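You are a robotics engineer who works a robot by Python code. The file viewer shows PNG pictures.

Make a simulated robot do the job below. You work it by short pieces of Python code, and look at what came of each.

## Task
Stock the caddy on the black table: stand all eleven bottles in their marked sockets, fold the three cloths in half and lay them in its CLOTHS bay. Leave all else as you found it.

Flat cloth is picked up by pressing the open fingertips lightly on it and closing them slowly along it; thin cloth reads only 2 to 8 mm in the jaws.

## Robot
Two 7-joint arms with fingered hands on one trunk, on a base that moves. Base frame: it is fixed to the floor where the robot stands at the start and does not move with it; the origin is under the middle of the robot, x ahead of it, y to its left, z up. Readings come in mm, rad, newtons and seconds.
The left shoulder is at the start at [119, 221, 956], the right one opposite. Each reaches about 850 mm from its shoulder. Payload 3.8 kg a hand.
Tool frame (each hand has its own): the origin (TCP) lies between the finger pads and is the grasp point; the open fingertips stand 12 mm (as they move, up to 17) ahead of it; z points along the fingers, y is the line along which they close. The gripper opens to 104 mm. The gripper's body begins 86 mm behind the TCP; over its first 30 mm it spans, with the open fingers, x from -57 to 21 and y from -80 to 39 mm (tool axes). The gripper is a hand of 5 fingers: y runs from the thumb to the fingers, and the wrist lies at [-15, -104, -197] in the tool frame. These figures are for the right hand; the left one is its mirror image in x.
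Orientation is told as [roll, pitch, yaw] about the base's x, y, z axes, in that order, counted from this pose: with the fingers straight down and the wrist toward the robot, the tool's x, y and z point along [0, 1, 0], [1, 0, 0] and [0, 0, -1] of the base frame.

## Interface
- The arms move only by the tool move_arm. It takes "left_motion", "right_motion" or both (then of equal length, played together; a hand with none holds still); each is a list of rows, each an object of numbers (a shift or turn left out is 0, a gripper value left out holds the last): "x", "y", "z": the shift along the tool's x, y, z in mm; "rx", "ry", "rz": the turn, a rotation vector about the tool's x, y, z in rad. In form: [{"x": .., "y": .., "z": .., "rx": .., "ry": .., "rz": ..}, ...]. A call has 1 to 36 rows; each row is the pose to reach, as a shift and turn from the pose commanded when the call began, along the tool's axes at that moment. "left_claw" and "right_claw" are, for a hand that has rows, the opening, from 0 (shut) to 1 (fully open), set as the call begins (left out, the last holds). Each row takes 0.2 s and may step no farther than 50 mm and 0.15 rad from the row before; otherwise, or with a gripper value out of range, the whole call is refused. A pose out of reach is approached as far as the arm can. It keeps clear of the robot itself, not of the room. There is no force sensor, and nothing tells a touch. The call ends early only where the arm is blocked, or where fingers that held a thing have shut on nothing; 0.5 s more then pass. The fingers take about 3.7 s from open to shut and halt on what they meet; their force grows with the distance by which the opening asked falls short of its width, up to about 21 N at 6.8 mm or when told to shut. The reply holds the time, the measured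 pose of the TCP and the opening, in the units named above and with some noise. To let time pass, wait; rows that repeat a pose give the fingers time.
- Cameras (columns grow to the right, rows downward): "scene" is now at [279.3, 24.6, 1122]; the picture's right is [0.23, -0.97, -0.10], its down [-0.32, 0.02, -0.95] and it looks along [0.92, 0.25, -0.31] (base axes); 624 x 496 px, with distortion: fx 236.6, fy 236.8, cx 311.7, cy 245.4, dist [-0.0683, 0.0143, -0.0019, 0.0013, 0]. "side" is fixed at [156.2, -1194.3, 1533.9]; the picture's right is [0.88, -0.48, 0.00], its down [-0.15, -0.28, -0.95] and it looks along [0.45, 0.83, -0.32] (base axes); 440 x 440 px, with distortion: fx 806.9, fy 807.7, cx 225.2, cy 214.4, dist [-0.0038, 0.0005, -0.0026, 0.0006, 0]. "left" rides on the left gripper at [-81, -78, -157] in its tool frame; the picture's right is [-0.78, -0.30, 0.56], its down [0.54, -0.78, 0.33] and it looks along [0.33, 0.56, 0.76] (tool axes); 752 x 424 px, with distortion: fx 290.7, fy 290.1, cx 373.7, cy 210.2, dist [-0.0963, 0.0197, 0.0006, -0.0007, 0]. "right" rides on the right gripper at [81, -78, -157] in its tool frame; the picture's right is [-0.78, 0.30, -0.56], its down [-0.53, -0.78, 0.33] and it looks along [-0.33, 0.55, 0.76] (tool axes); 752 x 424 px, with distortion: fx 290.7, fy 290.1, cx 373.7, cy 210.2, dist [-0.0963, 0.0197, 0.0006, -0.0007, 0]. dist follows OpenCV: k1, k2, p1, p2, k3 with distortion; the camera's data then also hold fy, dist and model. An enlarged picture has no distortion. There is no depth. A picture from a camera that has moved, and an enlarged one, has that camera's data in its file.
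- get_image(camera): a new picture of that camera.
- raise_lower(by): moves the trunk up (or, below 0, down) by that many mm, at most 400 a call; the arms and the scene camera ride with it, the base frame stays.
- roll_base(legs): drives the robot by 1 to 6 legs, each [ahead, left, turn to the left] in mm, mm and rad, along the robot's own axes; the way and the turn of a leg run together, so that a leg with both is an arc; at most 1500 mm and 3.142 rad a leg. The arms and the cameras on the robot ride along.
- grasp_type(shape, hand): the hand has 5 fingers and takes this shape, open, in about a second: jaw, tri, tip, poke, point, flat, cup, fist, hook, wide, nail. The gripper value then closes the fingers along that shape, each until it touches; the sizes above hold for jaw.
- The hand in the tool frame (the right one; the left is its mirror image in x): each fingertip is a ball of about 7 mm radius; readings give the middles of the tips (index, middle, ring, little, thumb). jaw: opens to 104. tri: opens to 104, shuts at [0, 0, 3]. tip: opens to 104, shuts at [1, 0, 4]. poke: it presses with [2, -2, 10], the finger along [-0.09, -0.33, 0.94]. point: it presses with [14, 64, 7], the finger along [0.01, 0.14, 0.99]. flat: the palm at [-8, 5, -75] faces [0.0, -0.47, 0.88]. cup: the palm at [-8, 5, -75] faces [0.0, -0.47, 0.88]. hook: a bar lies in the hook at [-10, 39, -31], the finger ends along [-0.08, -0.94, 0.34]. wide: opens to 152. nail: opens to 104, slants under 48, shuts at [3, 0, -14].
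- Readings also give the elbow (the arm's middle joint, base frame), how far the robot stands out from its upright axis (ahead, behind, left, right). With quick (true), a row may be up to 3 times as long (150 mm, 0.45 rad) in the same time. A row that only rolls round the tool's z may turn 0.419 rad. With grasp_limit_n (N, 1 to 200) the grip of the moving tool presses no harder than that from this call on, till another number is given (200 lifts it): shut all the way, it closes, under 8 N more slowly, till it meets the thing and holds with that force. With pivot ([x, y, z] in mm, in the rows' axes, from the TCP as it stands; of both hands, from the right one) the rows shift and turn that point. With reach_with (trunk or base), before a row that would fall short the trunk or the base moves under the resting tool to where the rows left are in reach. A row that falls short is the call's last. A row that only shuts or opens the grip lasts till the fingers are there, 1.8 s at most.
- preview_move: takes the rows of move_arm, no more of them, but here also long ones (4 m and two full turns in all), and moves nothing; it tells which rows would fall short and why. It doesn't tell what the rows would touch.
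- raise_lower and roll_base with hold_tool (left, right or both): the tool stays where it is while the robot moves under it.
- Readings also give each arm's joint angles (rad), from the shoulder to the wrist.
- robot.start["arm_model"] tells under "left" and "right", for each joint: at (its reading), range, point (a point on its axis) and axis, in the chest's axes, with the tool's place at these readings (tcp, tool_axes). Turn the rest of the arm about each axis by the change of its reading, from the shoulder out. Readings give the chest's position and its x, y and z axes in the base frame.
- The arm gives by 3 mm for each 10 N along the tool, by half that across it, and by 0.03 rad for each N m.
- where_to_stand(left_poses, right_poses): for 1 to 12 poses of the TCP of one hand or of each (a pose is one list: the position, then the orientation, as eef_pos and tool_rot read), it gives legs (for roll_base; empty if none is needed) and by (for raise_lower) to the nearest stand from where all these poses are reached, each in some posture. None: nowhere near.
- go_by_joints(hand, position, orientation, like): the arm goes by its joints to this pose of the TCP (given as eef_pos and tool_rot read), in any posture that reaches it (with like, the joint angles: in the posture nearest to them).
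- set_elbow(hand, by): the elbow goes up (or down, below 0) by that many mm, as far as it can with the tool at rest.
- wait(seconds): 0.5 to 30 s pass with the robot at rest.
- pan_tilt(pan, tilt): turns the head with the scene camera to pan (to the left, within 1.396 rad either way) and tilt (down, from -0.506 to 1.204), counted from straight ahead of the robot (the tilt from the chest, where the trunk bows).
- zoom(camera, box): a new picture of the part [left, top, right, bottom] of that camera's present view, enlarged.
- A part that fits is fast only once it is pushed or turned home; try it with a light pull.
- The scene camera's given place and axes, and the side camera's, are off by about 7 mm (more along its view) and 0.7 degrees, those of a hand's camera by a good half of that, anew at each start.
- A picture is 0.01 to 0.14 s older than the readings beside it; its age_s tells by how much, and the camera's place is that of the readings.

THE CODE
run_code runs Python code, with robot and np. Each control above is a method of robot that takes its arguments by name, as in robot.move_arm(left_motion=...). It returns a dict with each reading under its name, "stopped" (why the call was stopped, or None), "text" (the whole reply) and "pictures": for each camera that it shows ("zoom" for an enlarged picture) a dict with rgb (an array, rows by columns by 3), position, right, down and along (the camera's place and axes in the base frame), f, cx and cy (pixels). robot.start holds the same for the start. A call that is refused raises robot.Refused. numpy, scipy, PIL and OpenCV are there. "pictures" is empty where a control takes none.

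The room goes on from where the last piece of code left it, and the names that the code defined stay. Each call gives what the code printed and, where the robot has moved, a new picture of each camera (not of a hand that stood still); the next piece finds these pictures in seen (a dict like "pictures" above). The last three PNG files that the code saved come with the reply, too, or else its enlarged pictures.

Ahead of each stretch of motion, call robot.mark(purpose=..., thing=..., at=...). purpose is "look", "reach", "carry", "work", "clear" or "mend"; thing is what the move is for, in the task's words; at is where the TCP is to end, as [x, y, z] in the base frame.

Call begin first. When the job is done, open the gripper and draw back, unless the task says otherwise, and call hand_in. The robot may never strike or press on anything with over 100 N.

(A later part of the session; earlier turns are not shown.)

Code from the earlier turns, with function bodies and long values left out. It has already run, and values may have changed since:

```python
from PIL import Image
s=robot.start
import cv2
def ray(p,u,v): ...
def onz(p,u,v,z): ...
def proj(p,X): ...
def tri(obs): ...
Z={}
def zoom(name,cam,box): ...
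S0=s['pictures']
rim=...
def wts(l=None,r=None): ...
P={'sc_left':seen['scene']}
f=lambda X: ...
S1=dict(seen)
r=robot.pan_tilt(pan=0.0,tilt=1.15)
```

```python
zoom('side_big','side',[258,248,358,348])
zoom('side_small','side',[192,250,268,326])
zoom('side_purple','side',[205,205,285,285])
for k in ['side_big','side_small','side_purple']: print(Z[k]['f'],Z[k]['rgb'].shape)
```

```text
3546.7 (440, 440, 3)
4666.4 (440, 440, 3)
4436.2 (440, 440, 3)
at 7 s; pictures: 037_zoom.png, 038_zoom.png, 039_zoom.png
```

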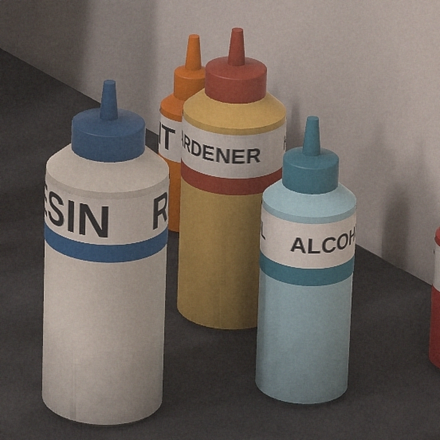

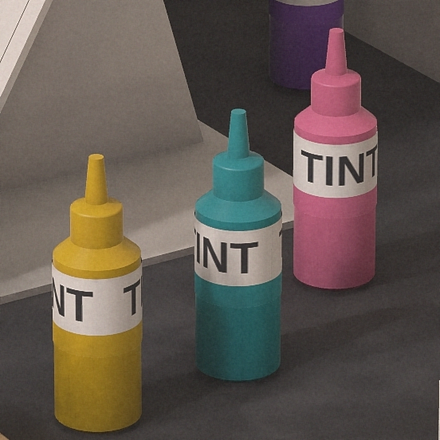

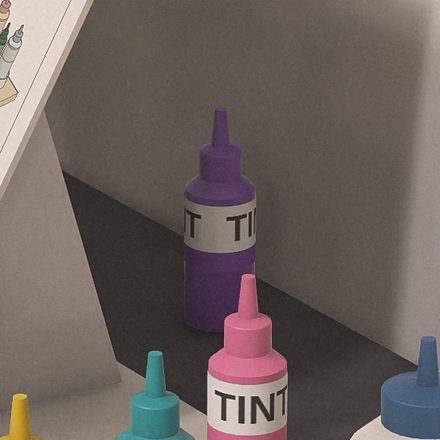

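```python
def rz(p,c,u,v):
    o,d=ray(p,u,v); n=np.array([c[0]-o[0],c[1]-o[1],0]); n/=np.linalg.norm(n)
    t=((np.array([c[0],c[1],0])-o)@n)/(d@n); X=o+t*d
    sdir=np.array([n[1],-n[0],0])
    return round(float((X-np.array([c[0],c[1],0]))@sdir),1),round(float(X[2]),1)
def prof(p,c,pairs):
    for (u1,v1,u2,v2) in pairs:
        a=rz(p,c,u1,v1);b=rz(p,c,u2,v2); print('  r',round((b[0]-a[0])/2,1),'z',round((a[1]+b[1])/2,1),'off',round((a[0]+b[0])/2,1))
print('yellow');prof(Z['side_small'],(820,96),[(55,413,142,413),(53,259,141,259),(71,236,122,236),(70,208,123,208),(85,204,108,204),(89,156,103,156)])
print('teal');prof(Z['side_small'],(882,108),[(197,362,280,362),(196,211,281,211),(213,189,263,189),(213,162,264,162),(231,111,245,111)])
print('resin');prof(Z['side_big'],(905,-35),[(42,399,162,399),(47,172,169,172),(72,147,144,147),(72,123,145,123),(101,119,118,119),(104,82,115,82)])
print('hard');prof(Z['side_big'],(1003,11),[(177,306,282,306),(182,112,286,112),(205,90,266,90),(205,68,267,68),(232,29,243,29)])
print('alc');prof(Z['side_big'],(987,-66),[(256,385,347,385),(263,201,356,201),(283,180,338,180),(284,159,339,159),(308,117,319,117)])
# socket outer / inner widths
p=Z['sc1_s']
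for n,z,pts in [('resin',854,[(134,79,225,79),(139,79,220,79)]),('hard',854,[(269,86,352,86),(274,86,347,86)]),('alc',854,[(405,93,482,93),(410,93,477,93)]),('blue',848,[(195,299,270,299),(201,299,264,299)])]:
    print(n,[round(float(np.linalg.norm(onz(p,a,b,z)-onz(p,c,d,z))),1) for a,b,c,d in pts])
```

```text
yellow
  r 14.9 z 816.3 off -0.1
  r 14.9 z 874.1 off -0.4
  r 8.6 z 882.7 off -0.5
  r 8.9 z 893.0 off -0.4
  r 3.9 z 894.5 off -0.4
  r 2.3 z 912.2 off -0.4
teal
  r 14.6 z 816.3 off -0.5
  r 14.8 z 874.2 off -0.7
  r 8.7 z 882.5 off -0.9
  r 8.8 z 892.7 off -0.7
  r 2.4 z 911.8 off -0.9
resin
  r 25.9 z 816.8 off 1.3
  r 25.8 z 923.7 off 1.4
  r 15.1 z 935.2 off 1.2
  r 15.3 z 946.2 off 1.2
  r 3.5 z 948.0 off 1.5
  r 2.3 z 964.8 off 1.2
hard
  r 23.8 z 818.5 off 0.9
  r 23.0 z 914.2 off -0.3
  r 13.5 z 924.9 off 0.0
  r 13.7 z 935.5 off -0.2
  r 2.4 z 954.0 off -0.1
alc
  r 19.6 z 817.5 off 2.1
  r 19.7 z 905.0 off 2.0
  r 11.6 z 914.8 off 2.0
  r 11.6 z 924.6 off 2.0
  r 2.3 z 944.0 off 2.1
resin [64.2, 57.1]
hard [57.7, 50.7]
alc [52.7, 45.8]
blue [42.2, 35.4]
at 7 s; pictures: none, as the robot has not moved
```

```python
from scipy.spatial.transform import Rotation as Rot
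from scipy.optimize import least_squares, minimize
R0=np.array([[0,1,0],[1,0,0],[0,0,-1.]]).T
def Rrpy(r): return Rot.from_euler('xyz',r).as_matrix()@R0
def rpyR(R): return Rot.from_matrix(R@R0.T).as_euler('xyz')
def Ryt(yaw,tilt=0,pitch=0):
    # yaw about base z; tilt about tool y (fingers lean to tool +x if >0); pitch about tool x (fingers lean to tool +y if >0)
    return Rot.from_euler('z',yaw).as_matrix()@R0@Rot.from_euler('y',tilt).as_matrix()@Rot.from_euler('x',-pitch).as_matrix()
def hand_caps(hand,w):
    yt=w/2+7
    C=[]
    for x,zt_,xb in [(6,3.5,7),(-11,3.5,-11),(-27.5,0,-29),(-42.5,-15,-47)]:
        yp=yt*0.55+30; dz=(zt_-3.5)*0.6
        C.append(((x,yt,zt_),((x+xb)/2,yp,-30+dz),8))
        C.append((((x+xb)/2,yp,-30+dz),(xb,40,-68+dz),10))
        C.append(((xb,40,-68+dz),(xb*0.6-6,-35,-118),14))
    C.append(((0,-yt,2.5),(0,-yt*0.6-20,-45),9))
    C.append(((0,-yt*0.6-20,-45),(-3,-45,-95),13))
    C.append(((-15,-50,-125),(-15,-104,-197),40))
    C.append(((81,-78,-157),(87,-88,-171),26))
    C.append(((81,-85,-165),(20,-85,-170),12))
    m=np.array([1,1,1.]) if hand=='right' else np.array([-1,1,1.])
    return [(np.array(a,float)*m,np.array(b,float)*m,r) for a,b,r in C]
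def draw_hand(img,p,hand,pos,R,w,sc=1):
    for a,b,r in hand_caps(hand,w):
        for t in np.linspace(0,1,3):
            X=pos+R@(a+(b-a)*t); d=(X-p['position'])@p['along']
            if d>30:
                u=proj(p,X)*sc; cv2.circle(img,(int(u[0]),int(u[1])),int(p['f']*r/d*sc),(255,255,0),1)
def save(name,img): Image.fromarray(np.ascontiguousarray(img)).save(name)
def up(p,sc): return cv2.resize(np.ascontiguousarray(p['rgb']),None,fx=sc,fy=sc,interpolation=cv2.INTER_CUBIC)
im=up(S1['scene'],2)
draw_hand(im,S1['scene'],'right',np.array([482.1,-108.1,1184.8]),Rrpy([-0.007,0.003,0]),104,2)
draw_hand(im,S1['scene'],'left',np.array([507.9,300.7,1215.9]),Rrpy([-0.003,0.009,-0.003]),104,2)
save('a.png',im[:500])
im=up(S0['scene'],2)
draw_hand(im,S0['scene'],'right',np.array(s['right_eef_pos']),Rrpy(s['right_tool_rot']),104,2)
draw_hand(im,S0['scene'],'left',np.array(s['left_eef_pos']),Rrpy(s['left_tool_rot']),104,2)
save('b.png',im[:800])
p=zoom('side_hand','side',[0,60,160,220])
im=up(p,2); draw_hand(im,p,'left',np.array([507.9,300.7,1215.9]),Rrpy([-0.003,0.009,-0.003]),104,2); save('c.png',im)
```

```text
at 7 s; pictures: a.png, b.png, c.png
```

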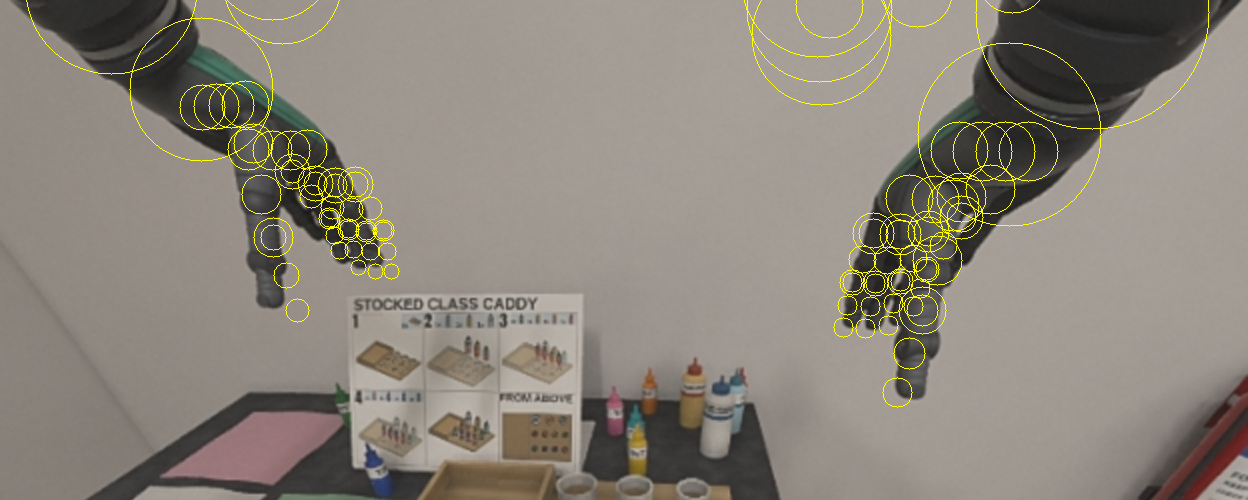

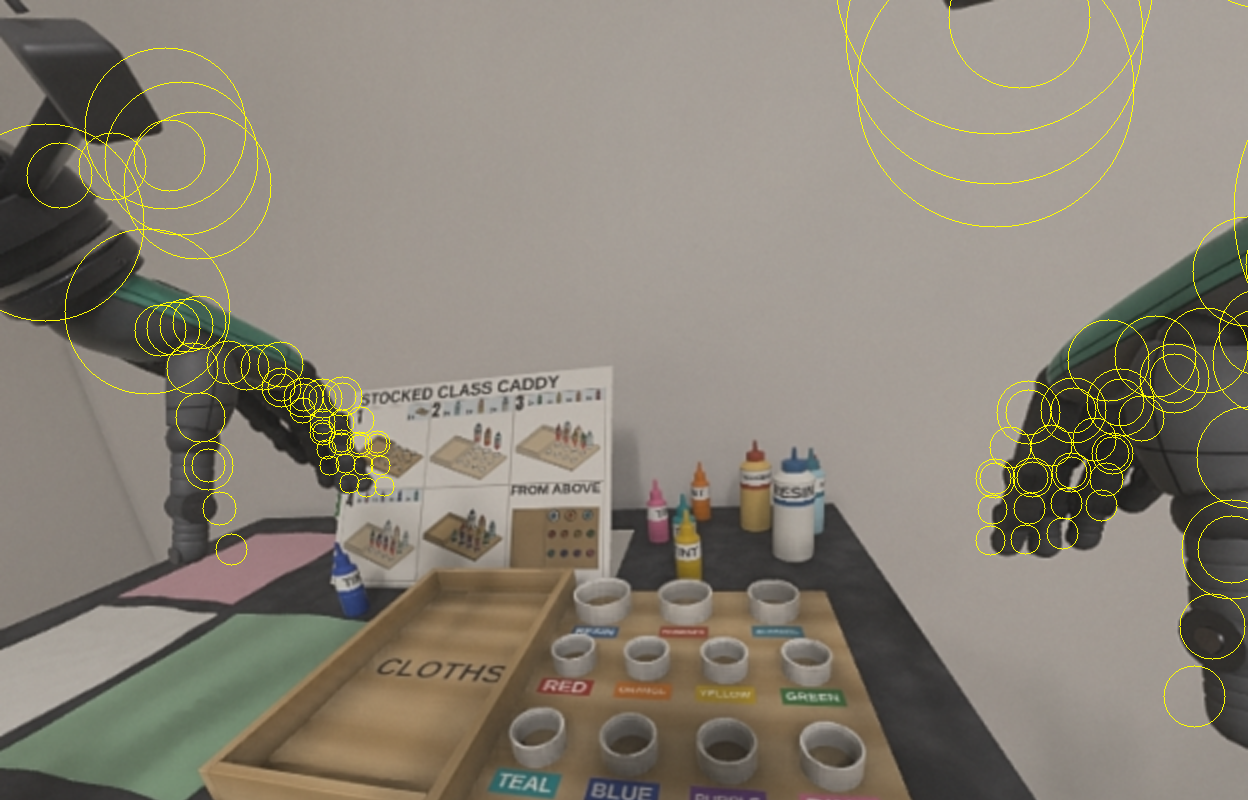

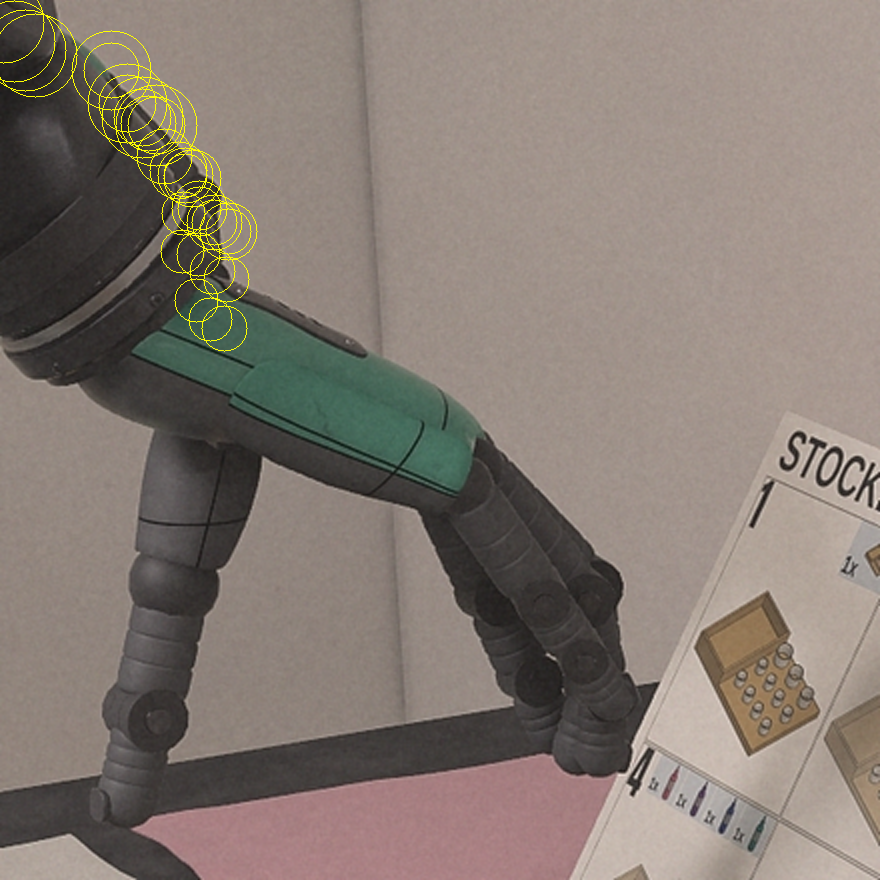

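```python
from scipy.ndimage import map_coordinates, gaussian_filter
def projN(p,X):
    X=np.asarray(X,float)-p['position']
    z=X@p['along'];x=X@p['right']/z;y=X@p['down']/z
    if p.get('dist') is not None:
        k1,k2,p1,p2,k3=p['dist']; r2=x*x+y*y
        s_=1+k1*r2+k2*r2*r2+k3*r2**3
        x,y=x*s_+2*p1*x*y+p2*(r2+2*x*x), y*s_+p1*(r2+2*y*y)+2*p2*x*y
    return np.stack([p['f']*x+p['cx'],p.get('fy',p['f'])*y+p['cy']],-1)
RIN={k:18. for k in rim}; RIN.update(resin=29.,hardener=26.,alcohol=23.)
ZR={k:848. for k in rim}; ZR.update(resin=854.,hardener=854.,alcohol=854.)
ang=np.linspace(0,2*np.pi,72,endpoint=False); UC=np.stack([np.cos(ang),np.sin(ang),0*ang],1)
def rimfit(p,X0,rin,search=3.0):
    g=gaussian_filter(p['rgb'].min(axis=2).astype(float),0.7)
    def val(c,r):
        u=projN(p,c+UC*r); return map_coordinates(g,[u[:,1],u[:,0]],order=1,mode='nearest')
    o=p['position']; 
    def cen(q): 
        c=X0+np.array([q[0],q[1],0]); return o+(c-o)*(1+q[2]/200)
    def sc(q):
        c=cen(q); m=(val(c,rin+0.8)+val(c,rin+2.2))/2
        return -np.mean(np.clip(m-val(c,rin-0.9),-30,30)+np.clip(m-val(c,rin+3.9),-30,30))
    best=min(((sc([a,b,0]),a,b) for a in np.arange(-search,search+.1,1) for b in np.arange(-search,search+.1,1)))
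    r=minimize(sc,[best[1],best[2],0],method='Nelder-Mead',options=dict(xatol=.02,fatol=.001,initial_simplex=np.array([best[1],best[2],0])+np.array([[0,0,0],[.7,0,0],[0,.7,0],[0,0,2.]])))
    return projN(p,cen(r.x)),-r.fun,r.x[2]
rim2={'resin':[(180,79),(167,191),(376,72)],'hardener':[(311,85),(248,133),(472,130)],'alcohol':[(443,93),(338,69),(557,180)],
'red':[(144,176),(218,263),(298,136)],'orange':[(253,181),(287,219),(385,182)],'yellow':[(363,186),(362,170),(462,222)],'green':[(476,192),(445,117),(532,258)],
'teal':[(110,293),(292,349),(205,224)],'blue':[(232,299),(374,304),(309,270)],'purple':[(358,306),(463,252),(401,311)],'pink':[(485,314),(562,195),(481,346)]}
OBS=[] # (pic, cam, poseid, stand, name, u, v, sigma_px)
def add(p,cam,pid,name,u,v,sig=1.0,stand=0): OBS.append((p,cam,pid,stand,name,float(u),float(v),sig))
meta={'sc_sock':('scene','s0'),'side_sock':('side','side'),'r_sock':('right','r0'),'l_sock':('left','l0'),'sc1_s':('scene','s1'),'l1_s':('left','l1'),'r1_s':('right','r1'),
'sc_b':('scene','s0'),'side_b':('side','side'),'sc_cloth':('scene','s0'),'sc_card':('scene','s0'),'side_left':('side','side'),'l1_b':('left','l1'),'r1_b':('right','r1'),'sc1_b':('scene','s1'),
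'side_big':('side','side'),'side_small':('side','side'),'side_purple':('side','side'),'sc2_green':('scene','s2'),'sc2_bay':('scene','s2'),'sc2_cloth':('scene','s2'),'sc1_left':('scene','s1'),'side_hand':('side','side'),'sc1_legs':('scene','s1')}
for k in rim:
    out=[]
    for n,uv in list(zip(['sc_sock','side_sock','r_sock','l_sock'],rim[k]))+list(zip(['sc1_s','l1_s','r1_s'],rim2[k])):
        if (k,n) in [('red','side_sock'),('pink','l_sock')]: continue
        u,sc_,dz=rimfit(Z[n],onz(Z[n],*uv,ZR[k]),RIN[k])
        out.append((np.round(u-uv,0).tolist(),round(sc_),round(dz)))
        add(Z[n],*meta[n],'S_'+k,*u,0.7)
    print(k,out)
```

```text
resin [([-1.0, -0.0], 38, -1), ([-2.0, -1.0], 36, 8), ([2.0, 1.0], 41, 10), ([-3.0, 0.0], 49, 5), ([-1.0, -2.0], 43, 0), ([-3.0, 0.0], 52, 6), ([1.0, -1.0], 47, 8)]
hardener [([-1.0, -0.0], 42, -1), ([-1.0, -0.0], 39, 6), ([2.0, 1.0], 44, 10), ([-1.0, -1.0], 49, 4), ([-1.0, -2.0], 45, 0), ([-2.0, 0.0], 53, 5), ([2.0, -1.0], 47, 8)]
alcohol [([-1.0, 1.0], 44, 0), ([-2.0, -0.0], 41, 7), ([2.0, 1.0], 44, 9), ([-2.0, 0.0], 51, 3), ([2.0, -5.0], 45, 1), ([-1.0, -0.0], 53, 5), ([1.0, -0.0], 47, 7)]
red [([-1.0, 2.0], 44, 0), ([1.0, 1.0], 48, 11), ([-1.0, -0.0], 55, 6), ([-0.0, -4.0], 48, 1), ([-1.0, 1.0], 55, 7), ([1.0, -0.0], 51, 9)]
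orange [([-1.0, 3.0], 47, 0), ([-1.0, -1.0], 41, 9), ([0.0, 0.0], 48, 11), ([-0.0, -1.0], 54, 5), ([-0.0, -4.0], 46, -1), ([-1.0, -0.0], 53, 6), ([1.0, -1.0], 46, 8)]
yellow [([-0.0, 3.0], 46, 1), ([-2.0, -1.0], 43, 9), ([1.0, 0.0], 49, 11), ([-0.0, -1.0], 54, 5), ([1.0, -3.0], 47, 1), ([0.0, 0.0], 56, 6), ([1.0, 0.0], 51, 9)]
green [([-0.0, 2.0], 47, 0), ([-2.0, -1.0], 42, 9), ([1.0, 1.0], 48, 9), ([0.0, -0.0], 54, 5), ([1.0, -3.0], 48, 1), ([-0.0, -0.0], 56, 6), ([1.0, 1.0], 51, 8)]
teal [([-2.0, 1.0], 48, 0), ([-2.0, -1.0], 40, 10), ([1.0, 1.0], 50, 10), ([0.0, -0.0], 57, 7), ([-1.0, -2.0], 48, 1), ([0.0, 1.0], 58, 5), ([0.0, -0.0], 53, 9)]
blue [([-0.0, 0.0], 47, 0), ([-1.0, -1.0], 32, 7), ([2.0, -1.0], 48, 10), ([-1.0, -1.0], 56, 7), ([0.0, -1.0], 47, 1), ([0.0, -1.0], 57, 7), ([0.0, -0.0], 52, 8)]
purple [([-1.0, 1.0], 48, 0), ([-1.0, -1.0], 36, 7), ([2.0, -1.0], 49, 10), ([-2.0, -2.0], 54, 5), ([0.0, -0.0], 49, 1), ([2.0, 0.0], 58, 7), ([0.0, -1.0], 54, 9)]
pink [([1.0, 1.0], 50, 0), ([-1.0, -0.0], 42, 8), ([2.0, 1.0], 52, 9), ([1.0, -1.0], 50, 2), ([3.0, 1.0], 58, 6), ([1.0, -0.0], 54, 8)]
at 7 s; pictures: none, as the robot has not moved
```

```python
def addZ(name,lst,sig=1.2):
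    for n,u,v in lst: add(Z[n],*meta[n],name,u,v,sig)
addZ('T_yellow',[('sc_b',188,247),('side_small',96,156),('l_sock',268,40),('l1_b',345,286),('r1_b',266,243),('sc1_b',180,293)])
addZ('T_teal',[('sc_b',181,211),('side_small',238,111),('l_sock',229,27),('l1_b',286,252),('r1_b',296,186),('sc1_b',173,237)])
addZ('T_pink',[('sc_b',121,180),('side_small',337,30),('l_sock',169,40),('l1_b',193,250),('r1_b',280,94),('sc1_b',107,179)])
addZ('T_orange',[('sc_b',217,142),('side_big',194,36),('l1_b',203,151),('r1_b',399,101),('sc1_b',217,121)])
addZ('T_hardener',[('sc_b',339,95),('side_big',237,29),('l1_b',304,46),('r1_b',493,162),('sc1_b',358,89)])
addZ('T_resin',[('sc_b',427,110),('side_big',110,82),('l1_b',439,30),('r1_b',505,257),('sc1_b',441,144)])
addZ('T_alcohol',[('sc_b',465,111),('side_big',313,118),('r1_b',557,248),('sc1_b',489,122)])
addZ('T_red',[('sc_b',473,126),('side_b',372,209),('r1_b',577,238),('sc1_b',502,119)])
addZ('T_purple',[('side_purple',221,109)])
addZ('T_blue',[('sc_cloth',447,97),('side_left',227,205),('sc_card',42,387),('sc2_green',288,218),('sc1_left',529,152)])
addZ('T_green',[('sc2_green',251,96),('sc1_left',488,75)])
addZ('C_fr',[('sc_sock',492,89),('side_sock',415,262),('r_sock',579,197),('l_sock',466,6),('sc1_s',526,83),('l1_s',366,19),('r1_s',615,194),('l1_b',610,247)],1.5)
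addZ('C_nr',[('side_sock',94,363),('sc1_s',580,470),('l1_s',751,253)],2)
addZ('TB_fr',[('sc_b',516,232),('side_b',432,311),('r_sock',674,108),('r1_b',568,307),('sc1_b',540,229)],3)
addZ('card_tr',[('sc_card',566,57),('l1_b',47,133)],1.5); add(S0['side'],'side','side','card_tr',235,172,1)
addZ('card_tl',[('sc_card',79,99),('side_hand',393,205)],1.5); add(S0['left'],'left','l0','card_tl',154,138,1)
addZ('bay_fl',[('sc2_bay',271,73),('side_left',316,291),('sc_cloth',565,125)],2); add(S1['left'],'left','l1','bay_fl',391,215,1)
addZ('bay_nl',[('sc2_bay',32,279),('sc_cloth',262,377),('sc1_left',499,363)],2); add(S1['left'],'left','l1','bay_nl',461,360,1)
CAMS=['scene','side','left','right']
def camR(p): return np.stack([p['right'],p['down'],p['along']],1)
def corr(p,c,e=None,st=None):
    R=camR(p); pos=p['position']+R@c[:3]; R=R@Rot.from_rotvec(c[3:]).as_matrix()
    if e is not None:
        pos=pos+e[:3]; R=Rot.from_rotvec(e[3:]).as_matrix()@R
    if st is not None:
        Q=Rot.from_euler('z',st[2]).as_matrix(); c0=np.array([700,200,0.]); pos=Q@(pos-c0)+c0+np.array([st[0],st[1],0]); R=Q@R
    q=dict(p); q['position']=pos; q['right'],q['down'],q['along']=R.T; return q
PTS={}; CAL={c:np.zeros(6) for c in CAMS}; PE={}; ST={}
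SMALL=['red','orange','yellow','green','teal','blue','purple','pink']
def BA(verbose=True,extra=None):
    names=sorted({o[4] for o in OBS}); pids=sorted({(o[1],o[2]) for o in OBS if o[1]!='side'}); sts=sorted({o[3] for o in OBS if o[3]!=0})
    for n in names:
        if n not in PTS:
            ob=[(o[0],o[5],o[6]) for o in OBS if o[4]==n]
            PTS[n]=tri(ob)[0] if len(ob)>2 else onz(*ob[0],913 if n.startswith('T_') else 850)
    x0=np.concatenate([CAL[c] for c in CAMS]+[PE.get(k,np.zeros(6)) for k in pids]+[ST.get(k,np.zeros(3)) for k in sts]+[PTS[n] for n in names])
    groups={}
    for o in OBS: groups.setdefault(id(o[0]),[]).append(o)
    def unpack(x):
        cal={c:x[6*i:6*i+6] for i,c in enumerate(CAMS)}; j=24
        pe={k:x[j+6*i:j+6*i+6] for i,k in enumerate(pids)}; j+=6*len(pids)
        st={k:x[j+3*i:j+3*i+3] for i,k in enumerate(sts)}; j+=3*len(sts)
        pt={n:x[j+3*i:j+3*i+3] for i,n in enumerate(names)}
        return cal,pe,st,pt
    def res(x):
        cal,pe,st,pt=unpack(x); r=[]
        for g in groups.values():
            o=g[0]; q=corr(o[0],cal[o[1]],pe.get((o[1],o[2])),st.get(o[3]) if o[1]!='side' else None)
            u=projN(q,np.array([pt[k[4]] for k in g]))
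            r.append(((u-np.array([k[5:7] for k in g]))/np.array([[k[7]] for k in g])).ravel())
        for c in CAMS:
            sg=np.array([5,5,14,.01,.01,.01]) if c in('scene','side') else np.array([3,3,7,.006,.006,.006]); r.append(cal[c]/sg)
        for k in pids: r.append(pe[k]/(np.array([.7,.7,.7,.0015,.0015,.0015]) if k[0]=='scene' else np.array([2,2,2,.005,.005,.005])))
        for k in sts: r.append(st[k]/np.array([8,8,.015]))
        zs=np.array([pt['S_'+k][2] for k in SMALL]); r.append((zs-zs.mean())/0.2)
        zs=np.array([pt['S_'+k][2] for k in ['resin','hardener','alcohol']]); r.append((zs-zs.mean())/0.2)
        zs=np.array([pt['T_'+k][2] for k in SMALL]); r.append((zs-zs.mean())/0.3)
        if extra: r.append(extra(pt))
        return np.concatenate(r)
    sol=least_squares(res,x0,loss='soft_l1',f_scale=2,x_scale='jac')
    cal,pe,st,pt=unpack(sol.x); CAL.update(cal);PE.update(pe);ST.update(st);PTS.update(pt)
    if verbose:
        print('rms',np.sqrt(np.mean(sol.fun**2)))
        for c in CAMS: print(c,CAL[c])
        for k in sts: print('stand',k,ST[k])
        for o in OBS:
            q=corr(o[0],cal[o[1]],pe.get((o[1],o[2])),st.get(o[3]) if o[1]!='side' else None); e=projN(q,pt[o[4]])-o[5:7]
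            if np.abs(e).max()>3*o[7]: print('  big',o[1:5],np.round(e,1))
BA()
for k,v in PE.items(): print(k,v)
for n,v in PTS.items(): print(n,np.round(v,1))
```

```text
rms 0.36298078080712254
scene [ 6.211  0.788 16.364  0.004 -0.003 -0.006]
side [-0.769  0.339 -1.235  0.003  0.003  0.002]
left [ 2.079  1.156 -3.905 -0.003 -0.004 -0.004]
right [-0.117 -3.909 -4.226  0.003  0.006  0.007]
('left', 'l0') [-0.811 -0.689  0.277  0.002 -0.001  0.002]
('left', 'l1') [-0.031  0.169 -0.7   -0.001 -0.     0.002]
('right', 'r0') [-0.233  0.588  0.752  0.002 -0.003 -0.001]
('right', 'r1') [ 1.224  0.353 -0.039 -0.002 -0.002 -0.003]
('scene', 's0') [ 0.054 -0.175 -0.049 -0.    -0.001  0.   ]
('scene', 's1') [-0.037  0.019  0.12   0.    -0.    -0.   ]
('scene', 's2') [-0.014  0.101 -0.101 -0.     0.    -0.   ]
C_fr [781.9 -57.8 835.7]
C_nr [474.9 -77.4 833.9]
S_alcohol [738.5  -0.6 858.8]
S_blue [541.4 105.8 854.9]
S_green [646.7 -23.8 854.9]
S_hardener [732.4  89.2 858.8]
S_orange [638.1 112.1 854.9]
S_pink [550.  -30.1 854.9]
S_purple [545.9  37.8 854.8]
S_red [633.7 179.9 854.9]
S_resin [726.9 178.9 858.8]
S_teal [536.7 173.8 854.9]
S_yellow [642.3  44.2 854.9]
TB_fr [1119.5 -121.3  815.8]
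T_alcohol [994.8 -65.3 945.8]
T_blue [711.5 511.5 916.1]
T_green [908.9 706.2 916.1]
T_hardener [1009.2   13.   956.6]
T_orange [1046.6  101.1  916. ]
T_pink [954.3 157.4 916. ]
T_purple [1041.2  328.4  916.1]
T_red [1071.2  -80.2  916. ]
T_resin [911.8 -34.2 967.4]
T_teal [886.1 108.1 916.1]
T_yellow [824.3  96.  916.2]
bay_fl [749.3 404.3 868. ]
bay_nl [444.2 389.6 866.6]
card_tl [ 916.1  620.5 1083.8]
card_tr [ 943.6  203.3 1083.7]
at 7 s; pictures: none, as the robot has not moved
```

```python
def CZ(n): 
    cam,pid=meta[n]; return corr(Z[n],CAL[cam],PE.get((cam,pid)))
ZT=819.5
print('prop back foot',f(onz(CZ('side_purple'),120,380,823)),f(onz(CZ('side_small'),203,144,823)),'prop foot front',f(onz(CZ('side_small'),0,173,823)))
print('foot corner',tri([(CZ('sc_b'),74,290),(CZ('r1_b'),218,131),(CZ('sc1_b'),48,286)]))
print('card bot right',tri([(CZ('side_sock'),306,169),(CZ('l_sock'),229,186),(CZ('r1_b'),84,259)]))
print('card bot left',tri([(CZ('sc2_green'),258,360),(CZ('side_left'),256,258)]))
print('table far edge',[f(onz(CZ('side_purple'),u,v,ZT)) for u,v in [(65,173),(400,365)]],[f(onz(CZ('r1_b'),u,v,ZT)) for u,v in [(190,14),(568,307)]])
print('skirting floor',[f(onz(CZ('sc1_legs'),u,v,0)) for u,v in [(410,72),(620,86)]])
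print('leg foot',[f(onz(CZ('sc1_legs'),u,v,0)) for u,v in [(205,475),(234,477)]], 'table corner',f(onz(CZ('sc1_legs'),426,156,ZT)))
# prop's back edge: intersect with vertical plane through the prop's foot
pf=onz(CZ('side_purple'),120,380,823); n_=np.array([-np.sin(.06),np.cos(.06),0])
for uv in [(45,105),(80,235)]:
    o,d=ray(CZ('side_purple'),*uv); print(f(o+d*((pf-o)@n_)/(d@n_)))
c=CZ('sc1_left')
for n,pts in {'green':[(238,372),(470,391),(414,217),(590,227)],'white':[(0,353),(205,373),(390,217),(223,208)],'pink':[(237,194),(401,204),(373,111),(494,115)],'table':[(366,85),(0,301),(0,391),(624,415)]}.items():
    print(n,[f(onz(c,u,v,ZT+1)) for u,v in pts])
```

```text
prop back foot [969. 285. 823.] [967. 281. 823.] prop foot front [885. 294. 823.]
foot corner (array([986.811, 205.292, 820.883]), [0.3, 0.5, 0.2])
card bot right (array([793.706, 193.439, 823.837]), [3.1, 1.3, 2.2])
card bot left (array([768.565, 612.379, 823.564]), [0.5, 0.5])
table far edge [array([1070.,  523.,  820.]), array([1083.,  250.,  820.])] [array([1082.,  287.,  820.]), array([1113., -120.,  820.])]
skirting floor [array([1130., -457.,    0.]), array([1153., -811.,    0.])]
leg foot [array([ 495., -106.,    0.]), array([ 499., -142.,    0.])] table corner [ 460. -162.  820.]
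[934. 283. 950.]
[950. 284. 891.]
green [array([428., 684., 820.]), array([441., 437., 820.]), array([678., 693., 820.]), array([691., 448., 820.])]
white [array([413., 957., 820.]), array([422., 716., 820.]), array([674., 726., 820.]), array([661., 972., 820.])]
pink [array([692., 985., 820.]), array([702., 733., 820.]), array([937., 987., 820.]), array([951., 765., 820.])]
table [array([1028., 1083.,  820.]), array([ 474., 1054.,  820.]), array([375., 896., 820.]), array([438., 278., 820.])]
at 7 s; pictures: none, as the robot has not moved
```

```python
AM=s['arm_model']
def fk(hand,q):
    m=AM[hand]; R=np.eye(3); t=np.zeros(3); pts=[]
    for i in range(7):
        p=np.array(m['point'][i]); pts.append(R@p+t)
        Ri=Rot.from_rotvec(np.array(m['axis'][i])*(q[i]-m['at'][i])).as_matrix()
        t=R@(p-Ri@p)+t; R=R@Ri
    return R@np.array(m['tcp'])+t,R@np.array(m['tool_axes']).T,pts
def chest(bx,by,h,tr):
    tl=max(0.398-tr*(0.398-0.119)/180,0.0)
    c=np.array([-30+293*np.sin(tl),0,692+tr+303*np.cos(tl)])
    Q=Rot.from_euler('z',h).as_matrix()
    return Q@c+np.array([bx,by,0]),Q@Rot.from_euler('y',tl).as_matrix()
def ik(hand,pos,R,stand,q0):
    c,Rc=chest(*stand); p=Rc.T@(np.array(pos)-c); Rl=Rc.T@R
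    lo,hi=np.array(AM[hand]['range']).T
    def res(q):
        a,b,_=fk(hand,q); return np.concatenate([a-p,200*Rot.from_matrix(b@Rl.T).as_rotvec(),0.5*(q-q0)])
    r=least_squares(res,np.clip(q0,lo+.06,hi-.06),bounds=(lo+.05,hi-.05))
    pts=fk(hand,r.x)[2]
    return r.x,np.linalg.norm(r.fun[:6]),Rc@pts[3]+c
BT={k:dict(r=15,hb=58,hs=66,rc=9,hc=77.5,h=96) for k in SMALL}
BT['resin']=dict(r=26,hb=107,hs=118.5,rc=15.3,hc=131,h=148);BT['hardener']=dict(r=23,hb=97,hs=108,rc=13.6,hc=119,h=137);BT['alcohol']=dict(r=20,hb=87,hs=97,rc=11.6,hc=108,h=126)
ZB=835.
BOT={k:np.array([*PTS['T_'+k][:2],ZT]) for k in BT}
SOC={k:np.array([*PTS['S_'+k][:2],ZB]) for k in BT}
TH=0.063; ex=np.array([np.cos(TH),np.sin(TH),0]); ey=np.array([-np.sin(TH),np.cos(TH),0]); ez=np.array([0,0,1.])
def dcyl(X,c,r,z0,z1):
    a=np.hypot(X[:,0]-c[0],X[:,1]-c[1])-r; b=np.maximum(z0-X[:,2],X[:,2]-z1)
    return np.where((a>0)&(b>0),np.hypot(a,b),np.maximum(a,b))
def dbox(X,o,A,lo,hi):
    L=(X-o)@A; q=np.maximum(np.array(lo)-L,L-np.array(hi)); return np.linalg.norm(np.maximum(q,0),axis=1)+np.minimum(q.max(1),0)
WALL=np.array([1120.,-121,0])
CARD0=np.array([793.7,193.4,823.8]); cu=np.array([943.6,203.3,1083.7])-CARD0; cl=np.linalg.norm(cu); cu/=cl; cn=np.cross(ey,cu); cn/=np.linalg.norm(cn)
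E3=np.stack([ex,ey,ez],1)
BAY0=np.array([444.2,389.6,0])
def envd(X,bots,skip=None):
    D={'wall':-(X-WALL)@ex,'table':X[:,2]-ZT,
       'card':dbox(X,CARD0,np.stack([cu,ey,cn],1),[0,0,0],[cl,420,8]),
       'prop':np.minimum(dbox(X,CARD0,E3,[60,80,0],[182,340,60]),dbox(X,CARD0,E3,[100,80,60],[163,340,160])),
       'caddy':np.minimum(dbox(X,BAY0,E3,[0,-468,ZT],[306,0,ZB+24]),dbox(X,BAY0,E3,[0,-185,ZT],[306,0,868]))}
    for k,c in bots.items():
        if k==skip: continue
        b=BT[k]; D[k]=np.minimum(np.minimum(dcyl(X,c,b['r'],c[2],c[2]+b['hb']+4),dcyl(X,c,b['rc'],c[2],c[2]+b['hc'])),dcyl(X,c,4,c[2],c[2]+b['h']))
    return D
_hs={}
def hand_sph(hand,w):
    key=(hand,round(w))
    if key not in _hs:
        Pp=[];r_=[]
        for a,b,r in hand_caps(hand,w):
            for t in np.linspace(0,1,max(2,int(np.linalg.norm(b-a)/r)+2)): Pp.append(a+(b-a)*t); r_.append(r)
        _hs[key]=(np.array(Pp),np.array(r_))
    return _hs[key]
def clear(hand,pos,R,w,bots,skip=None):
    Pp,r_=hand_sph(hand,w); X=Pp@R.T+pos
    D={k:(v-r_).min() for k,v in envd(X,bots,skip).items()}
    k=min(D,key=D.get); return round(float(D[k]),1),k
def gpose(hand,name,base,yaw,tilt,dz=0):
    R=Ryt(yaw,tilt); off=np.array([-2.5 if hand=='right' else 2.5,0,3.5])
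    return base+np.array([0,0,BT[name]['hb']-12+dz])-R@off,R
ORDER=['resin','hardener','alcohol','red','orange','yellow','green','teal','purple','pink','blue']
bots=dict(BOT)
for k in ORDER:
    hand='left' if k=='green' else 'right'; w=2*BT[k]['r']
    yaws={'green':[-60,-45,-30,-15,0],'blue':[-30,-15,0,15,30,45]}.get(k,[60,75,90,105,120,135])
    yp={'green':[30,45,60,75,90],'blue':[-45,-30,-15,0,15,30,45]}.get(k,[60,75,90,105,120,135])
    print(k)
    for tl in ([0,-15] if k not in('red','orange','purple') else [0,-10,-20]):
        print('  pick t',tl,[(y,)+clear(hand,*gpose(hand,k,BOT[k],np.radians(y),np.radians(tl)),w+22,bots,k) for y in yaws])
        print('  place t',tl,[(y,)+clear(hand,*gpose(hand,k,SOC[k],np.radians(y),np.radians(tl)),w+12,bots,k) for y in yp])
    bots[k]=SOC[k]
```

```text
resin
  pick t 0 [(60, 21.8, 'hardener'), (75, 21.4, 'hardener'), (90, 28.6, 'hardener'), (105, 40.9, 'hardener'), (120, 35.0, 'alcohol'), (135, 25.0, 'alcohol')]
  place t 0 [(60, 54.3, 'caddy'), (75, 54.1, 'caddy'), (90, 54.1, 'caddy'), (105, 54.1, 'caddy'), (120, 54.2, 'caddy'), (135, 54.5, 'caddy')]
  pick t -15 [(60, 28.2, 'hardener'), (75, 30.9, 'hardener'), (90, 38.3, 'hardener'), (105, 46.3, 'alcohol'), (120, 35.0, 'alcohol'), (135, 25.1, 'alcohol')]
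  place t -15 [(60, 52.1, 'caddy'), (75, 51.9, 'caddy'), (90, 51.9, 'caddy'), (105, 52.1, 'caddy'), (120, 52.9, 'caddy'), (135, 54.8, 'caddy')]
hardener
  pick t 0 [(60, 15.5, 'alcohol'), (75, 10.0, 'alcohol'), (90, 9.8, 'alcohol'), (105, 15.0, 'alcohol'), (120, 4.7, 'wall'), (135, -16.0, 'wall')]
  place t 0 [(60, 13.1, 'resin'), (75, 6.3, 'resin'), (90, 5.9, 'resin'), (105, 5.4, 'resin'), (120, 2.4, 'resin'), (135, -0.8, 'resin')]
  pick t -15 [(60, 15.9, 'alcohol'), (75, 10.4, 'alcohol'), (90, 9.1, 'alcohol'), (105, 13.3, 'alcohol'), (120, 21.0, 'alcohol'), (135, 23.3, 'wall')]
  place t -15 [(60, 5.5, 'resin'), (75, 1.9, 'resin'), (90, 6.1, 'resin'), (105, 8.5, 'resin'), (120, 8.2, 'resin'), (135, 6.7, 'resin')]
alcohol
  pick t 0 [(60, 23.3, 'red'), (75, 35.9, 'red'), (90, 49.5, 'red'), (105, 48.6, 'wall'), (120, 24.0, 'wall'), (135, 3.3, 'wall')]
  place t 0 [(60, 17.0, 'hardener'), (75, 10.5, 'hardener'), (90, 10.2, 'hardener'), (105, 9.6, 'hardener'), (120, 5.7, 'hardener'), (135, 2.4, 'hardener')]
  pick t -15 [(60, 30.4, 'red'), (75, 43.1, 'red'), (90, 56.2, 'red'), (105, 50.2, 'red'), (120, 40.6, 'red'), (135, 31.5, 'red')]
  place t -15 [(60, 9.6, 'hardener'), (75, 6.3, 'hardener'), (90, 10.6, 'hardener'), (105, 12.6, 'hardener'), (120, 13.0, 'hardener'), (135, 11.8, 'hardener')]
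red
  pick t 0 [(60, -27.1, 'wall'), (75, -22.8, 'wall'), (90, -14.8, 'wall'), (105, -26.7, 'wall'), (120, -51.3, 'wall'), (135, -72.0, 'wall')]
  place t 0 [(60, 1.9, 'resin'), (75, 6.7, 'caddy'), (90, 7.1, 'caddy'), (105, 6.8, 'caddy'), (120, 6.9, 'caddy'), (135, 8.1, 'caddy')]
  pick t -10 [(60, -18.7, 'wall'), (75, -11.4, 'wall'), (90, -0.7, 'wall'), (105, 6.0, 'wall'), (120, -20.0, 'wall'), (135, -45.8, 'wall')]
  place t -10 [(60, 6.2, 'caddy'), (75, 5.5, 'caddy'), (90, 5.9, 'caddy'), (105, 7.5, 'caddy'), (120, 8.3, 'caddy'), (135, 9.4, 'caddy')]
  pick t -20 [(60, -10.9, 'wall'), (75, -2.4, 'wall'), (90, 4.8, 'wall'), (105, 14.0, 'wall'), (120, 10.8, 'wall'), (135, -20.0, 'wall')]
  place t -20 [(60, 5.2, 'caddy'), (75, 4.3, 'caddy'), (90, 4.7, 'caddy'), (105, 6.4, 'caddy'), (120, 9.6, 'caddy'), (135, 10.7, 'caddy')]
orange
  pick t 0 [(60, -14.0, 'wall'), (75, -9.7, 'wall'), (90, -1.7, 'wall'), (105, -13.6, 'wall'), (120, -38.2, 'wall'), (135, -58.9, 'wall')]
  place t 0 [(60, 11.6, 'red'), (75, 4.0, 'red'), (90, 4.1, 'red'), (105, 3.0, 'red'), (120, -1.8, 'red'), (135, -7.8, 'red')]
  pick t -10 [(60, -5.6, 'wall'), (75, 1.8, 'wall'), (90, 12.4, 'wall'), (105, 19.2, 'wall'), (120, -6.8, 'wall'), (135, -32.6, 'wall')]
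  place t -10 [(60, 6.6, 'red'), (75, 1.3, 'red'), (90, 4.8, 'red'), (105, 5.1, 'red'), (120, 2.0, 'red'), (135, -1.5, 'red')]
  pick t -20 [(60, 2.2, 'wall'), (75, 10.7, 'wall'), (90, 18.0, 'wall'), (105, 27.1, 'wall'), (120, 23.9, 'wall'), (135, -6.9, 'wall')]
  place t -20 [(60, 1.6, 'red'), (75, 0.1, 'red'), (90, 3.8, 'red'), (105, 6.3, 'red'), (120, 4.1, 'red'), (135, 8.3, 'red')]
yellow
  pick t 0 [(60, -8.7, 'teal'), (75, -4.5, 'teal'), (90, 7.4, 'teal'), (105, 20.9, 'teal'), (120, 25.3, 'caddy'), (135, 19.5, 'caddy')]
  place t 0 [(60, 7.9, 'hardener'), (75, 4.1, 'orange'), (90, 4.2, 'orange'), (105, 3.0, 'orange'), (120, -1.7, 'orange'), (135, -7.7, 'orange')]
  pick t -15 [(60, -1.0, 'teal'), (75, 6.3, 'teal'), (90, 15.4, 'teal'), (105, 13.7, 'alcohol'), (120, 18.3, 'hardener'), (135, 9.7, 'hardener')]
  place t -15 [(60, 4.2, 'orange'), (75, 0.6, 'orange'), (90, 4.2, 'orange'), (105, 5.7, 'orange'), (120, 2.2, 'orange'), (135, 3.4, 'orange')]
green
  pick t 0 [(-60, 38.0, 'table'), (-45, 38.0, 'table'), (-30, 38.0, 'table'), (-15, 38.0, 'table'), (0, 20.1, 'card')]
  place t 0 [(30, -1.4, 'yellow'), (45, -5.1, 'yellow'), (60, -1.9, 'yellow'), (75, 1.3, 'yellow'), (90, 4.1, 'yellow')]
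  pick t -15 [(-60, 34.9, 'table'), (-45, 34.9, 'table'), (-30, 34.9, 'table'), (-15, 34.9, 'table'), (0, 34.9, 'table')]
  place t -15 [(30, -7.5, 'yellow'), (45, -13.0, 'yellow'), (60, -7.2, 'yellow'), (75, 0.7, 'yellow'), (90, 4.3, 'yellow')]
teal
  pick t 0 [(60, 11.4, 'pink'), (75, 6.3, 'pink'), (90, 9.8, 'pink'), (105, 15.9, 'pink'), (120, 27.2, 'pink'), (135, 19.4, 'card')]
  place t 0 [(60, 7.4, 'caddy'), (75, 6.7, 'caddy'), (90, 7.1, 'caddy'), (105, 6.8, 'caddy'), (120, 6.9, 'caddy'), (135, 8.1, 'caddy')]
  pick t -15 [(60, 3.2, 'hardener'), (75, 10.9, 'hardener'), (90, 18.1, 'pink'), (105, 24.3, 'pink'), (120, 31.6, 'card'), (135, 27.1, 'card')]
  place t -15 [(60, 5.6, 'caddy'), (75, 4.9, 'caddy'), (90, 5.3, 'caddy'), (105, 7.0, 'caddy'), (120, 8.9, 'caddy'), (135, 10.1, 'caddy')]
purple
  pick t 0 [(60, -27.7, 'card'), (75, -18.8, 'card'), (90, -10.6, 'wall'), (105, -22.4, 'wall'), (120, -47.0, 'wall'), (135, -67.8, 'wall')]
  place t 0 [(60, 14.0, 'caddy'), (75, 14.0, 'caddy'), (90, 14.0, 'caddy'), (105, 14.0, 'caddy'), (120, 14.0, 'caddy'), (135, 14.0, 'caddy')]
  pick t -10 [(60, -22.3, 'card'), (75, -26.6, 'card'), (90, -19.0, 'card'), (105, 2.6, 'card'), (120, -15.7, 'wall'), (135, -41.5, 'wall')]
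  place t -10 [(60, 12.5, 'caddy'), (75, 12.5, 'caddy'), (90, 12.5, 'caddy'), (105, 12.5, 'caddy'), (120, 12.5, 'caddy'), (135, 12.5, 'caddy')]
  pick t -20 [(60, -34.9, 'card'), (75, -25.8, 'card'), (90, -29.5, 'card'), (105, -7.4, 'card'), (120, 15.1, 'wall'), (135, -15.8, 'wall')]
  place t -20 [(60, 11.1, 'caddy'), (75, 11.1, 'caddy'), (90, 11.1, 'caddy'), (105, 11.1, 'caddy'), (120, 11.1, 'caddy'), (135, 11.1, 'caddy')]
pink
  pick t 0 [(60, 38.0, 'table'), (75, 38.0, 'table'), (90, 38.0, 'table'), (105, 38.0, 'table'), (120, 37.5, 'card'), (135, 29.7, 'wall')]
  place t 0 [(60, 11.5, 'purple'), (75, 4.1, 'purple'), (90, 4.2, 'purple'), (105, 3.0, 'purple'), (120, -1.7, 'purple'), (135, -7.7, 'purple')]
  pick t -15 [(60, 34.7, 'card'), (75, 35.8, 'table'), (90, 35.8, 'table'), (105, 32.0, 'card'), (120, 30.0, 'card'), (135, 34.2, 'card')]
  place t -15 [(60, 4.2, 'purple'), (75, 0.6, 'purple'), (90, 4.2, 'purple'), (105, 5.6, 'purple'), (120, 2.2, 'purple'), (135, 3.4, 'purple')]
blue
  pick t 0 [(-30, 38.0, 'table'), (-15, 37.1, 'card'), (0, 37.6, 'card'), (15, 36.0, 'card'), (30, 33.1, 'card'), (45, 31.4, 'card')]
  place t 0 [(-45, -7.6, 'purple'), (-30, -3.0, 'purple'), (-15, 2.5, 'purple'), (0, 13.7, 'purple'), (15, 14.0, 'caddy'), (30, 14.0, 'caddy'), (45, 14.0, 'caddy')]
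  pick t -15 [(-30, 35.8, 'table'), (-15, 35.3, 'card'), (0, 35.8, 'table'), (15, 35.8, 'table'), (30, 35.8, 'table'), (45, 35.8, 'table')]
  place t -15 [(-45, 3.3, 'purple'), (-30, 7.7, 'purple'), (-15, 11.8, 'caddy'), (0, 11.8, 'caddy'), (15, 11.8, 'caddy'), (30, 11.8, 'caddy'), (45, 11.8, 'caddy')]
at 7 s; pictures: none, as the robot has not moved
```

```python
def table_(ORDER,dz=3):
    bots=dict(BOT)
    for k in ORDER:
        hand='left' if k=='green' else 'right'; w=2*BT[k]['r']
        if k!='green' and k!='blue':
            yaws=[45,60,75,90,105,112,120,135]
        else: yaws=[-30,0]
        yp={'blue':[-30,-15,0,15,30,45]}.get(k,[15,30,45,60,75,90,105,120])
        print(k)
        for tl in ([0,-12] if k not in('red','orange','purple') else [-15,-22]):
            print('  pick ',tl,' '.join('%d:%d%s'%((y,)+(lambda c:(c[0],c[1][:3]))(clear(hand,*gpose(hand,k,BOT[k],np.radians(y),np.radians(tl),dz),w+20,bots,k))) for y in yaws))
            print('  place',tl,' '.join('%d:%d%s'%((y,)+(lambda c:(c[0],c[1][:3]))(clear(hand,*gpose(hand,k,SOC[k],np.radians(y),np.radians(tl),dz),w+10,bots,k))) for y in yp))
        bots[k]=SOC[k]
table_(['alcohol','hardener','resin','green','yellow','orange','red','pink','purple','teal','blue'])
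qr=np.array([1.969,0.744,-1.237,1.906,-1.799,1.737,-2.046])
st=(560,-440,np.radians(97),180)
for k,b,ys,tl in [('red',SOC,[15,30,45,60,90],-20),('pink',SOC,[30,45,60,90,120],0),('resin',SOC,[30,60,90],0),('red',BOT,[105],-20),('orange',BOT,[105],-20),('resin',BOT,[105],0)]:
    for y in ys:
        q,e,el=ik('right',*gpose('right',k,b[k],np.radians(y),np.radians(tl)),st,qr); print(k,y,np.round(q,2),round(e,1),f(el))
```

```text
alcohol
  pick  0 45:9har 60:2har 75:1har 90:1har 105:-2har 112:-5har 120:-6har 135:-4har
  place 0 15:46cad 30:46cad 45:46cad 60:46cad 75:46cad 90:46cad 105:46cad 120:46cad
  pick  -12 45:2har 60:-1har 75:0har 90:2har 105:0har 112:0har 120:-1har 135:0res
  place -12 15:44cad 30:44cad 45:44cad 60:44cad 75:44cad 90:44cad 105:44cad 120:44cad
hardener
  pick  0 45:25wal 60:28wal 75:33wal 90:33ora 105:29ora 112:17wal 120:4wal 135:-16wal
  place 0 15:43yel 30:38yel 45:36yel 60:36yel 75:29alc 90:26alc 105:25alc 120:29alc
  pick  -12 45:30res 60:33res 75:38ora 90:36ora 105:34ora 112:34ora 120:36ora 135:15wal
  place -12 15:44yel 30:41yel 45:41yel 60:37alc 75:30alc 90:26alc 105:25alc 120:28alc
resin
  pick  0 45:90tab 60:90tab 75:86tea 90:83tea 105:83tea 112:82tea 120:79tea 135:76tea
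  place 0 15:45har 30:51har 45:41har 60:31har 75:24har 90:20har 105:20har 120:24har
  pick  -12 45:75alc 60:83alc 75:81tea 90:81tea 105:84tea 112:84tea 120:84tea 135:81tea
  place -12 15:50har 30:51har 45:41har 60:32har 75:24har 90:20har 105:19har 120:23har
green
  pick  0 -30:41tab 0:21car
  place 0 15:17cad 30:17cad 45:17cad 60:17cad 75:17cad 90:17cad 105:17cad 120:17cad
  pick  -12 -30:39tab 0:39tab
  place -12 15:15cad 30:15cad 45:15cad 60:15cad 75:15cad 90:15cad 105:15cad 120:15cad
yellow
  pick  0 45:-5tea 60:-8tea 75:-2tea 90:7tea 105:20tea 112:26tea 120:26cad 135:21cad
  place 0 15:14alc 30:17cad 45:17cad 60:8har 75:6har 90:14har 105:14gre 120:17cad
  pick  -12 45:-4tea 60:-1tea 75:4tea 90:14tea 105:21alc 112:24alc 120:21har 135:12har
  place -12 15:15cad 30:15cad 45:15cad 60:12har 75:15cad 90:15cad 105:13gre 120:13gre
orange
  pick  -15 45:-5wal 60:-1wal 75:6wal 90:15wal 105:24wal 112:23wal 120:8wal 135:-19wal
  place -15 15:11har 30:12har 45:14cad 60:14cad 75:14cad 90:14cad 105:13yel 120:11yel
  pick  -22 45:-1wal 60:4wal 75:12wal 90:19wal 105:28wal 112:32wal 120:29wal 135:-1wal
  place -22 15:13cad 30:13cad 45:13cad 60:13cad 75:13cad 90:13cad 105:13yel 120:8yel
red
  pick  -15 45:-19wal 60:-14wal 75:-6wal 90:2wal 105:11wal 112:10wal 120:-4wal 135:-32wal
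  place -15 15:9res 30:3res 45:6res 60:8cad 75:7cad 90:8cad 105:9cad 120:11ora
  pick  -22 45:-14wal 60:-9wal 75:0wal 90:6wal 105:14wal 112:19wal 120:16wal 135:-15wal
  place -22 15:9res 30:7res 45:9cad 60:7cad 75:7cad 90:7cad 105:9cad 120:8ora
pink
  pick  0 45:26tea 60:29tea 75:35tea 90:41tab 105:41tab 112:39car 120:36car 135:29wal
  place 0 15:17cad 30:17cad 45:17cad 60:17cad 75:17cad 90:17cad 105:17cad 120:17cad
  pick  -12 45:25tea 60:26tea 75:30tea 90:37car 105:32car 112:30car 120:29car 135:32car
  place -12 15:15cad 30:15cad 45:15cad 60:15cad 75:15cad 90:15cad 105:15cad 120:15cad
purple
  pick  -15 45:-38car 60:-27car 75:-23car 90:-26car 105:-4car 112:8car 120:0wal 135:-28wal
  place -15 15:14cad 30:14cad 45:14cad 60:14cad 75:14cad 90:14cad 105:13pin 120:11pin
  pick  -22 45:-39car 60:-40car 75:-28car 90:-27car 105:-10car 112:4car 120:20wal 135:-10wal
  place -22 15:13cad 30:13cad 45:13cad 60:13cad 75:13cad 90:13cad 105:13pin 120:8pin
teal
  pick  0 45:41tab 60:41tab 75:37car 90:36car 105:37car 112:34car 120:28car 135:19car
  place 0 15:17cad 30:15cad 45:12cad 60:10cad 75:9cad 90:10cad 105:9cad 120:10cad
  pick  -12 45:26res 60:12har 75:21har 90:35car 105:35car 112:31car 120:29car 135:26car
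  place -12 15:15cad 30:14cad 45:10cad 60:8cad 75:8cad 90:8cad 105:10cad 120:11cad
blue
  pick  0 -30:40car 0:39car
  place 0 -30:0pur -15:3pur 0:13pur 15:17cad 30:17cad 45:17cad
  pick  -12 -30:39tab 0:39car
  place -12 -30:6pur -15:11pur 0:15cad 15:15cad 30:15cad 45:15cad
red 15 [ 1.55 -0.19 -1.65  0.19 -2.12  1.83 -1.48] 10.5 [ 656. -104. 1125.]
red 30 [ 1.56 -0.02 -1.66  0.57 -2.16  1.83 -1.53] 0.0 [ 704.  -87. 1127.]
red 45 [ 1.58  0.15 -1.69  0.91 -2.2   1.77 -1.59] 0.0 [ 753.  -79. 1131.]
red 60 [ 1.59  0.27 -1.71  1.16 -2.26  1.68 -1.7 ] 0.0 [ 790.  -78. 1135.]
red 90 [ 1.59  0.5  -1.71  1.49 -2.37  1.42 -2.  ] 0.0 [ 855.  -89. 1138.]
pink 30 [ 1.66  0.26 -1.79  1.84 -1.9   1.96 -0.4 ] 0.0 [ 787.  -76. 1154.]
pink 45 [ 1.59  0.34 -1.74  1.96 -2.11  1.96 -0.64] 0.0 [ 808.  -80. 1134.]
pink 60 [ 1.47  0.43 -1.64  2.07 -2.33  1.94 -0.93] 0.0 [ 835.  -89. 1105.]
pink 90 [ 1.48  0.62 -1.67  2.23 -2.48  1.62 -1.39] 0.0 [ 889. -105. 1111.]
pink 120 [ 1.45  0.82 -1.64  2.28 -2.45  1.22 -1.93] 0.0 [ 940. -133. 1114.]
resin 30 [ 1.6   0.63 -1.55  1.45 -2.24  1.78 -1.21] 0.0 [ 890. -101. 1146.]
resin 60 [ 1.58  0.82 -1.54  1.67 -2.29  1.49 -1.61] 0.0 [ 939. -127. 1146.]
resin 90 [ 1.55  0.97 -1.5   1.74 -2.19  1.15 -2.13] 0.0 [ 974. -156. 1144.]
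red 105 [ 1.17  2.21 -1.66  2.19 -2.17  0.33 -2.95] 0.0 [1040. -470. 1241.]
orange 105 [ 0.8   1.64 -1.04  1.75 -2.07  0.59 -2.95] 0.1 [1063. -319. 1175.]
resin 105 [ 1.7   2.03 -1.76  2.33 -1.84  0.81 -2.91] 0.0 [1059. -439. 1162.]
at 7 s; pictures: none, as the robot has not moved
```

```python
CUR={}
def upd(r):
    global RD
    RD=r; return r
upd(robot.get_image(camera='side')); print(RD.keys())
RD=r
def pose(hand,rd=None):
    rd=rd or RD; return np.array(rd[hand+'_eef_pos'],float),Rrpy(rd[hand+'_tool_rot'])
def row(p0,R0_,p,R):
    d=R0_.T@(np.array(p)-p0); w=Rot.from_matrix(R0_.T@R).as_rotvec()
    return dict(x=float(d[0]),y=float(d[1]),z=float(d[2]),rx=float(w[0]),ry=float(w[1]),rz=float(w[2]))
def pretend(st,p,R):
    bx,by,h=RD['robot x, y, heading']; Q=Rot.from_euler('z',h-st[2]).as_matrix()
    return Q@(np.array(p)-np.array([st[0],st[1],0]))+np.array([bx,by,0]),Q@R
def prev(hand,seq,st=None):
    p0,R0_=pose(hand); rows=[row(p0,R0_,*(pretend(st,p,R) if st else (p,R))) for p,R in seq]
    try: return robot.preview_move(**{hand+'_motion':rows})['text']
    except robot.Refused as e: return 'REF '+str(e)
D=np.radians
def G(k,b,y,t=0,up_=0,hand='right',dz=3):
    p,R=gpose(hand,k,b[k],D(y),D(t),dz); return p+ez*up_,R
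st=(560,-440,D(100))
print(prev('right',[G('red',BOT,108,-20,100),G('red',BOT,108,-20),G('red',BOT,108,-20,170),G('red',SOC,100,-20,170),G('red',SOC,100,-20)],st))
print(prev('right',[G('orange',BOT,105,-20,100),G('orange',BOT,105,-20),G('purple',BOT,118,-20,100),G('purple',BOT,118,-20)],st))
```

```text
dict_keys(['stopped', 'text', 'taken', 'pictures'])
right hand would fall short: row 1, 2, 3, 4, 5 (row 1: joint 7 at its end (1 is at the shoulder); short by 130.0 mm and 0.087 rad; another posture of the arm reaches the last pose; with reach_with the robot looks for a place from which the rows are in reach)
right fingertips at the last pose, as now bent (base frame): [[656.0, -169.0, 881.0], [657.0, -186.0, 886.0], [657.0, -200.0, 896.0], [655.0, -208.0, 919.0], [539.0, -175.0, 885.0]]
right hand would fall short: row 1, 3, 4 (row 1: joint 7 at its end (1 is at the shoulder); short by 5.0 mm and 0.0 rad; the last pose is in reach with the trunk moved by -50.0 mm; with reach_with the robot looks for a place from which the rows are in reach)
right fingertips at the last pose, as now bent (base frame): [[725.0, -579.0, 865.0], [731.0, -594.0, 870.0], [736.0, -608.0, 879.0], [736.0, -616.0, 902.0], [616.0, -620.0, 868.0]]
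at 7 s; pictures: scene, side
```

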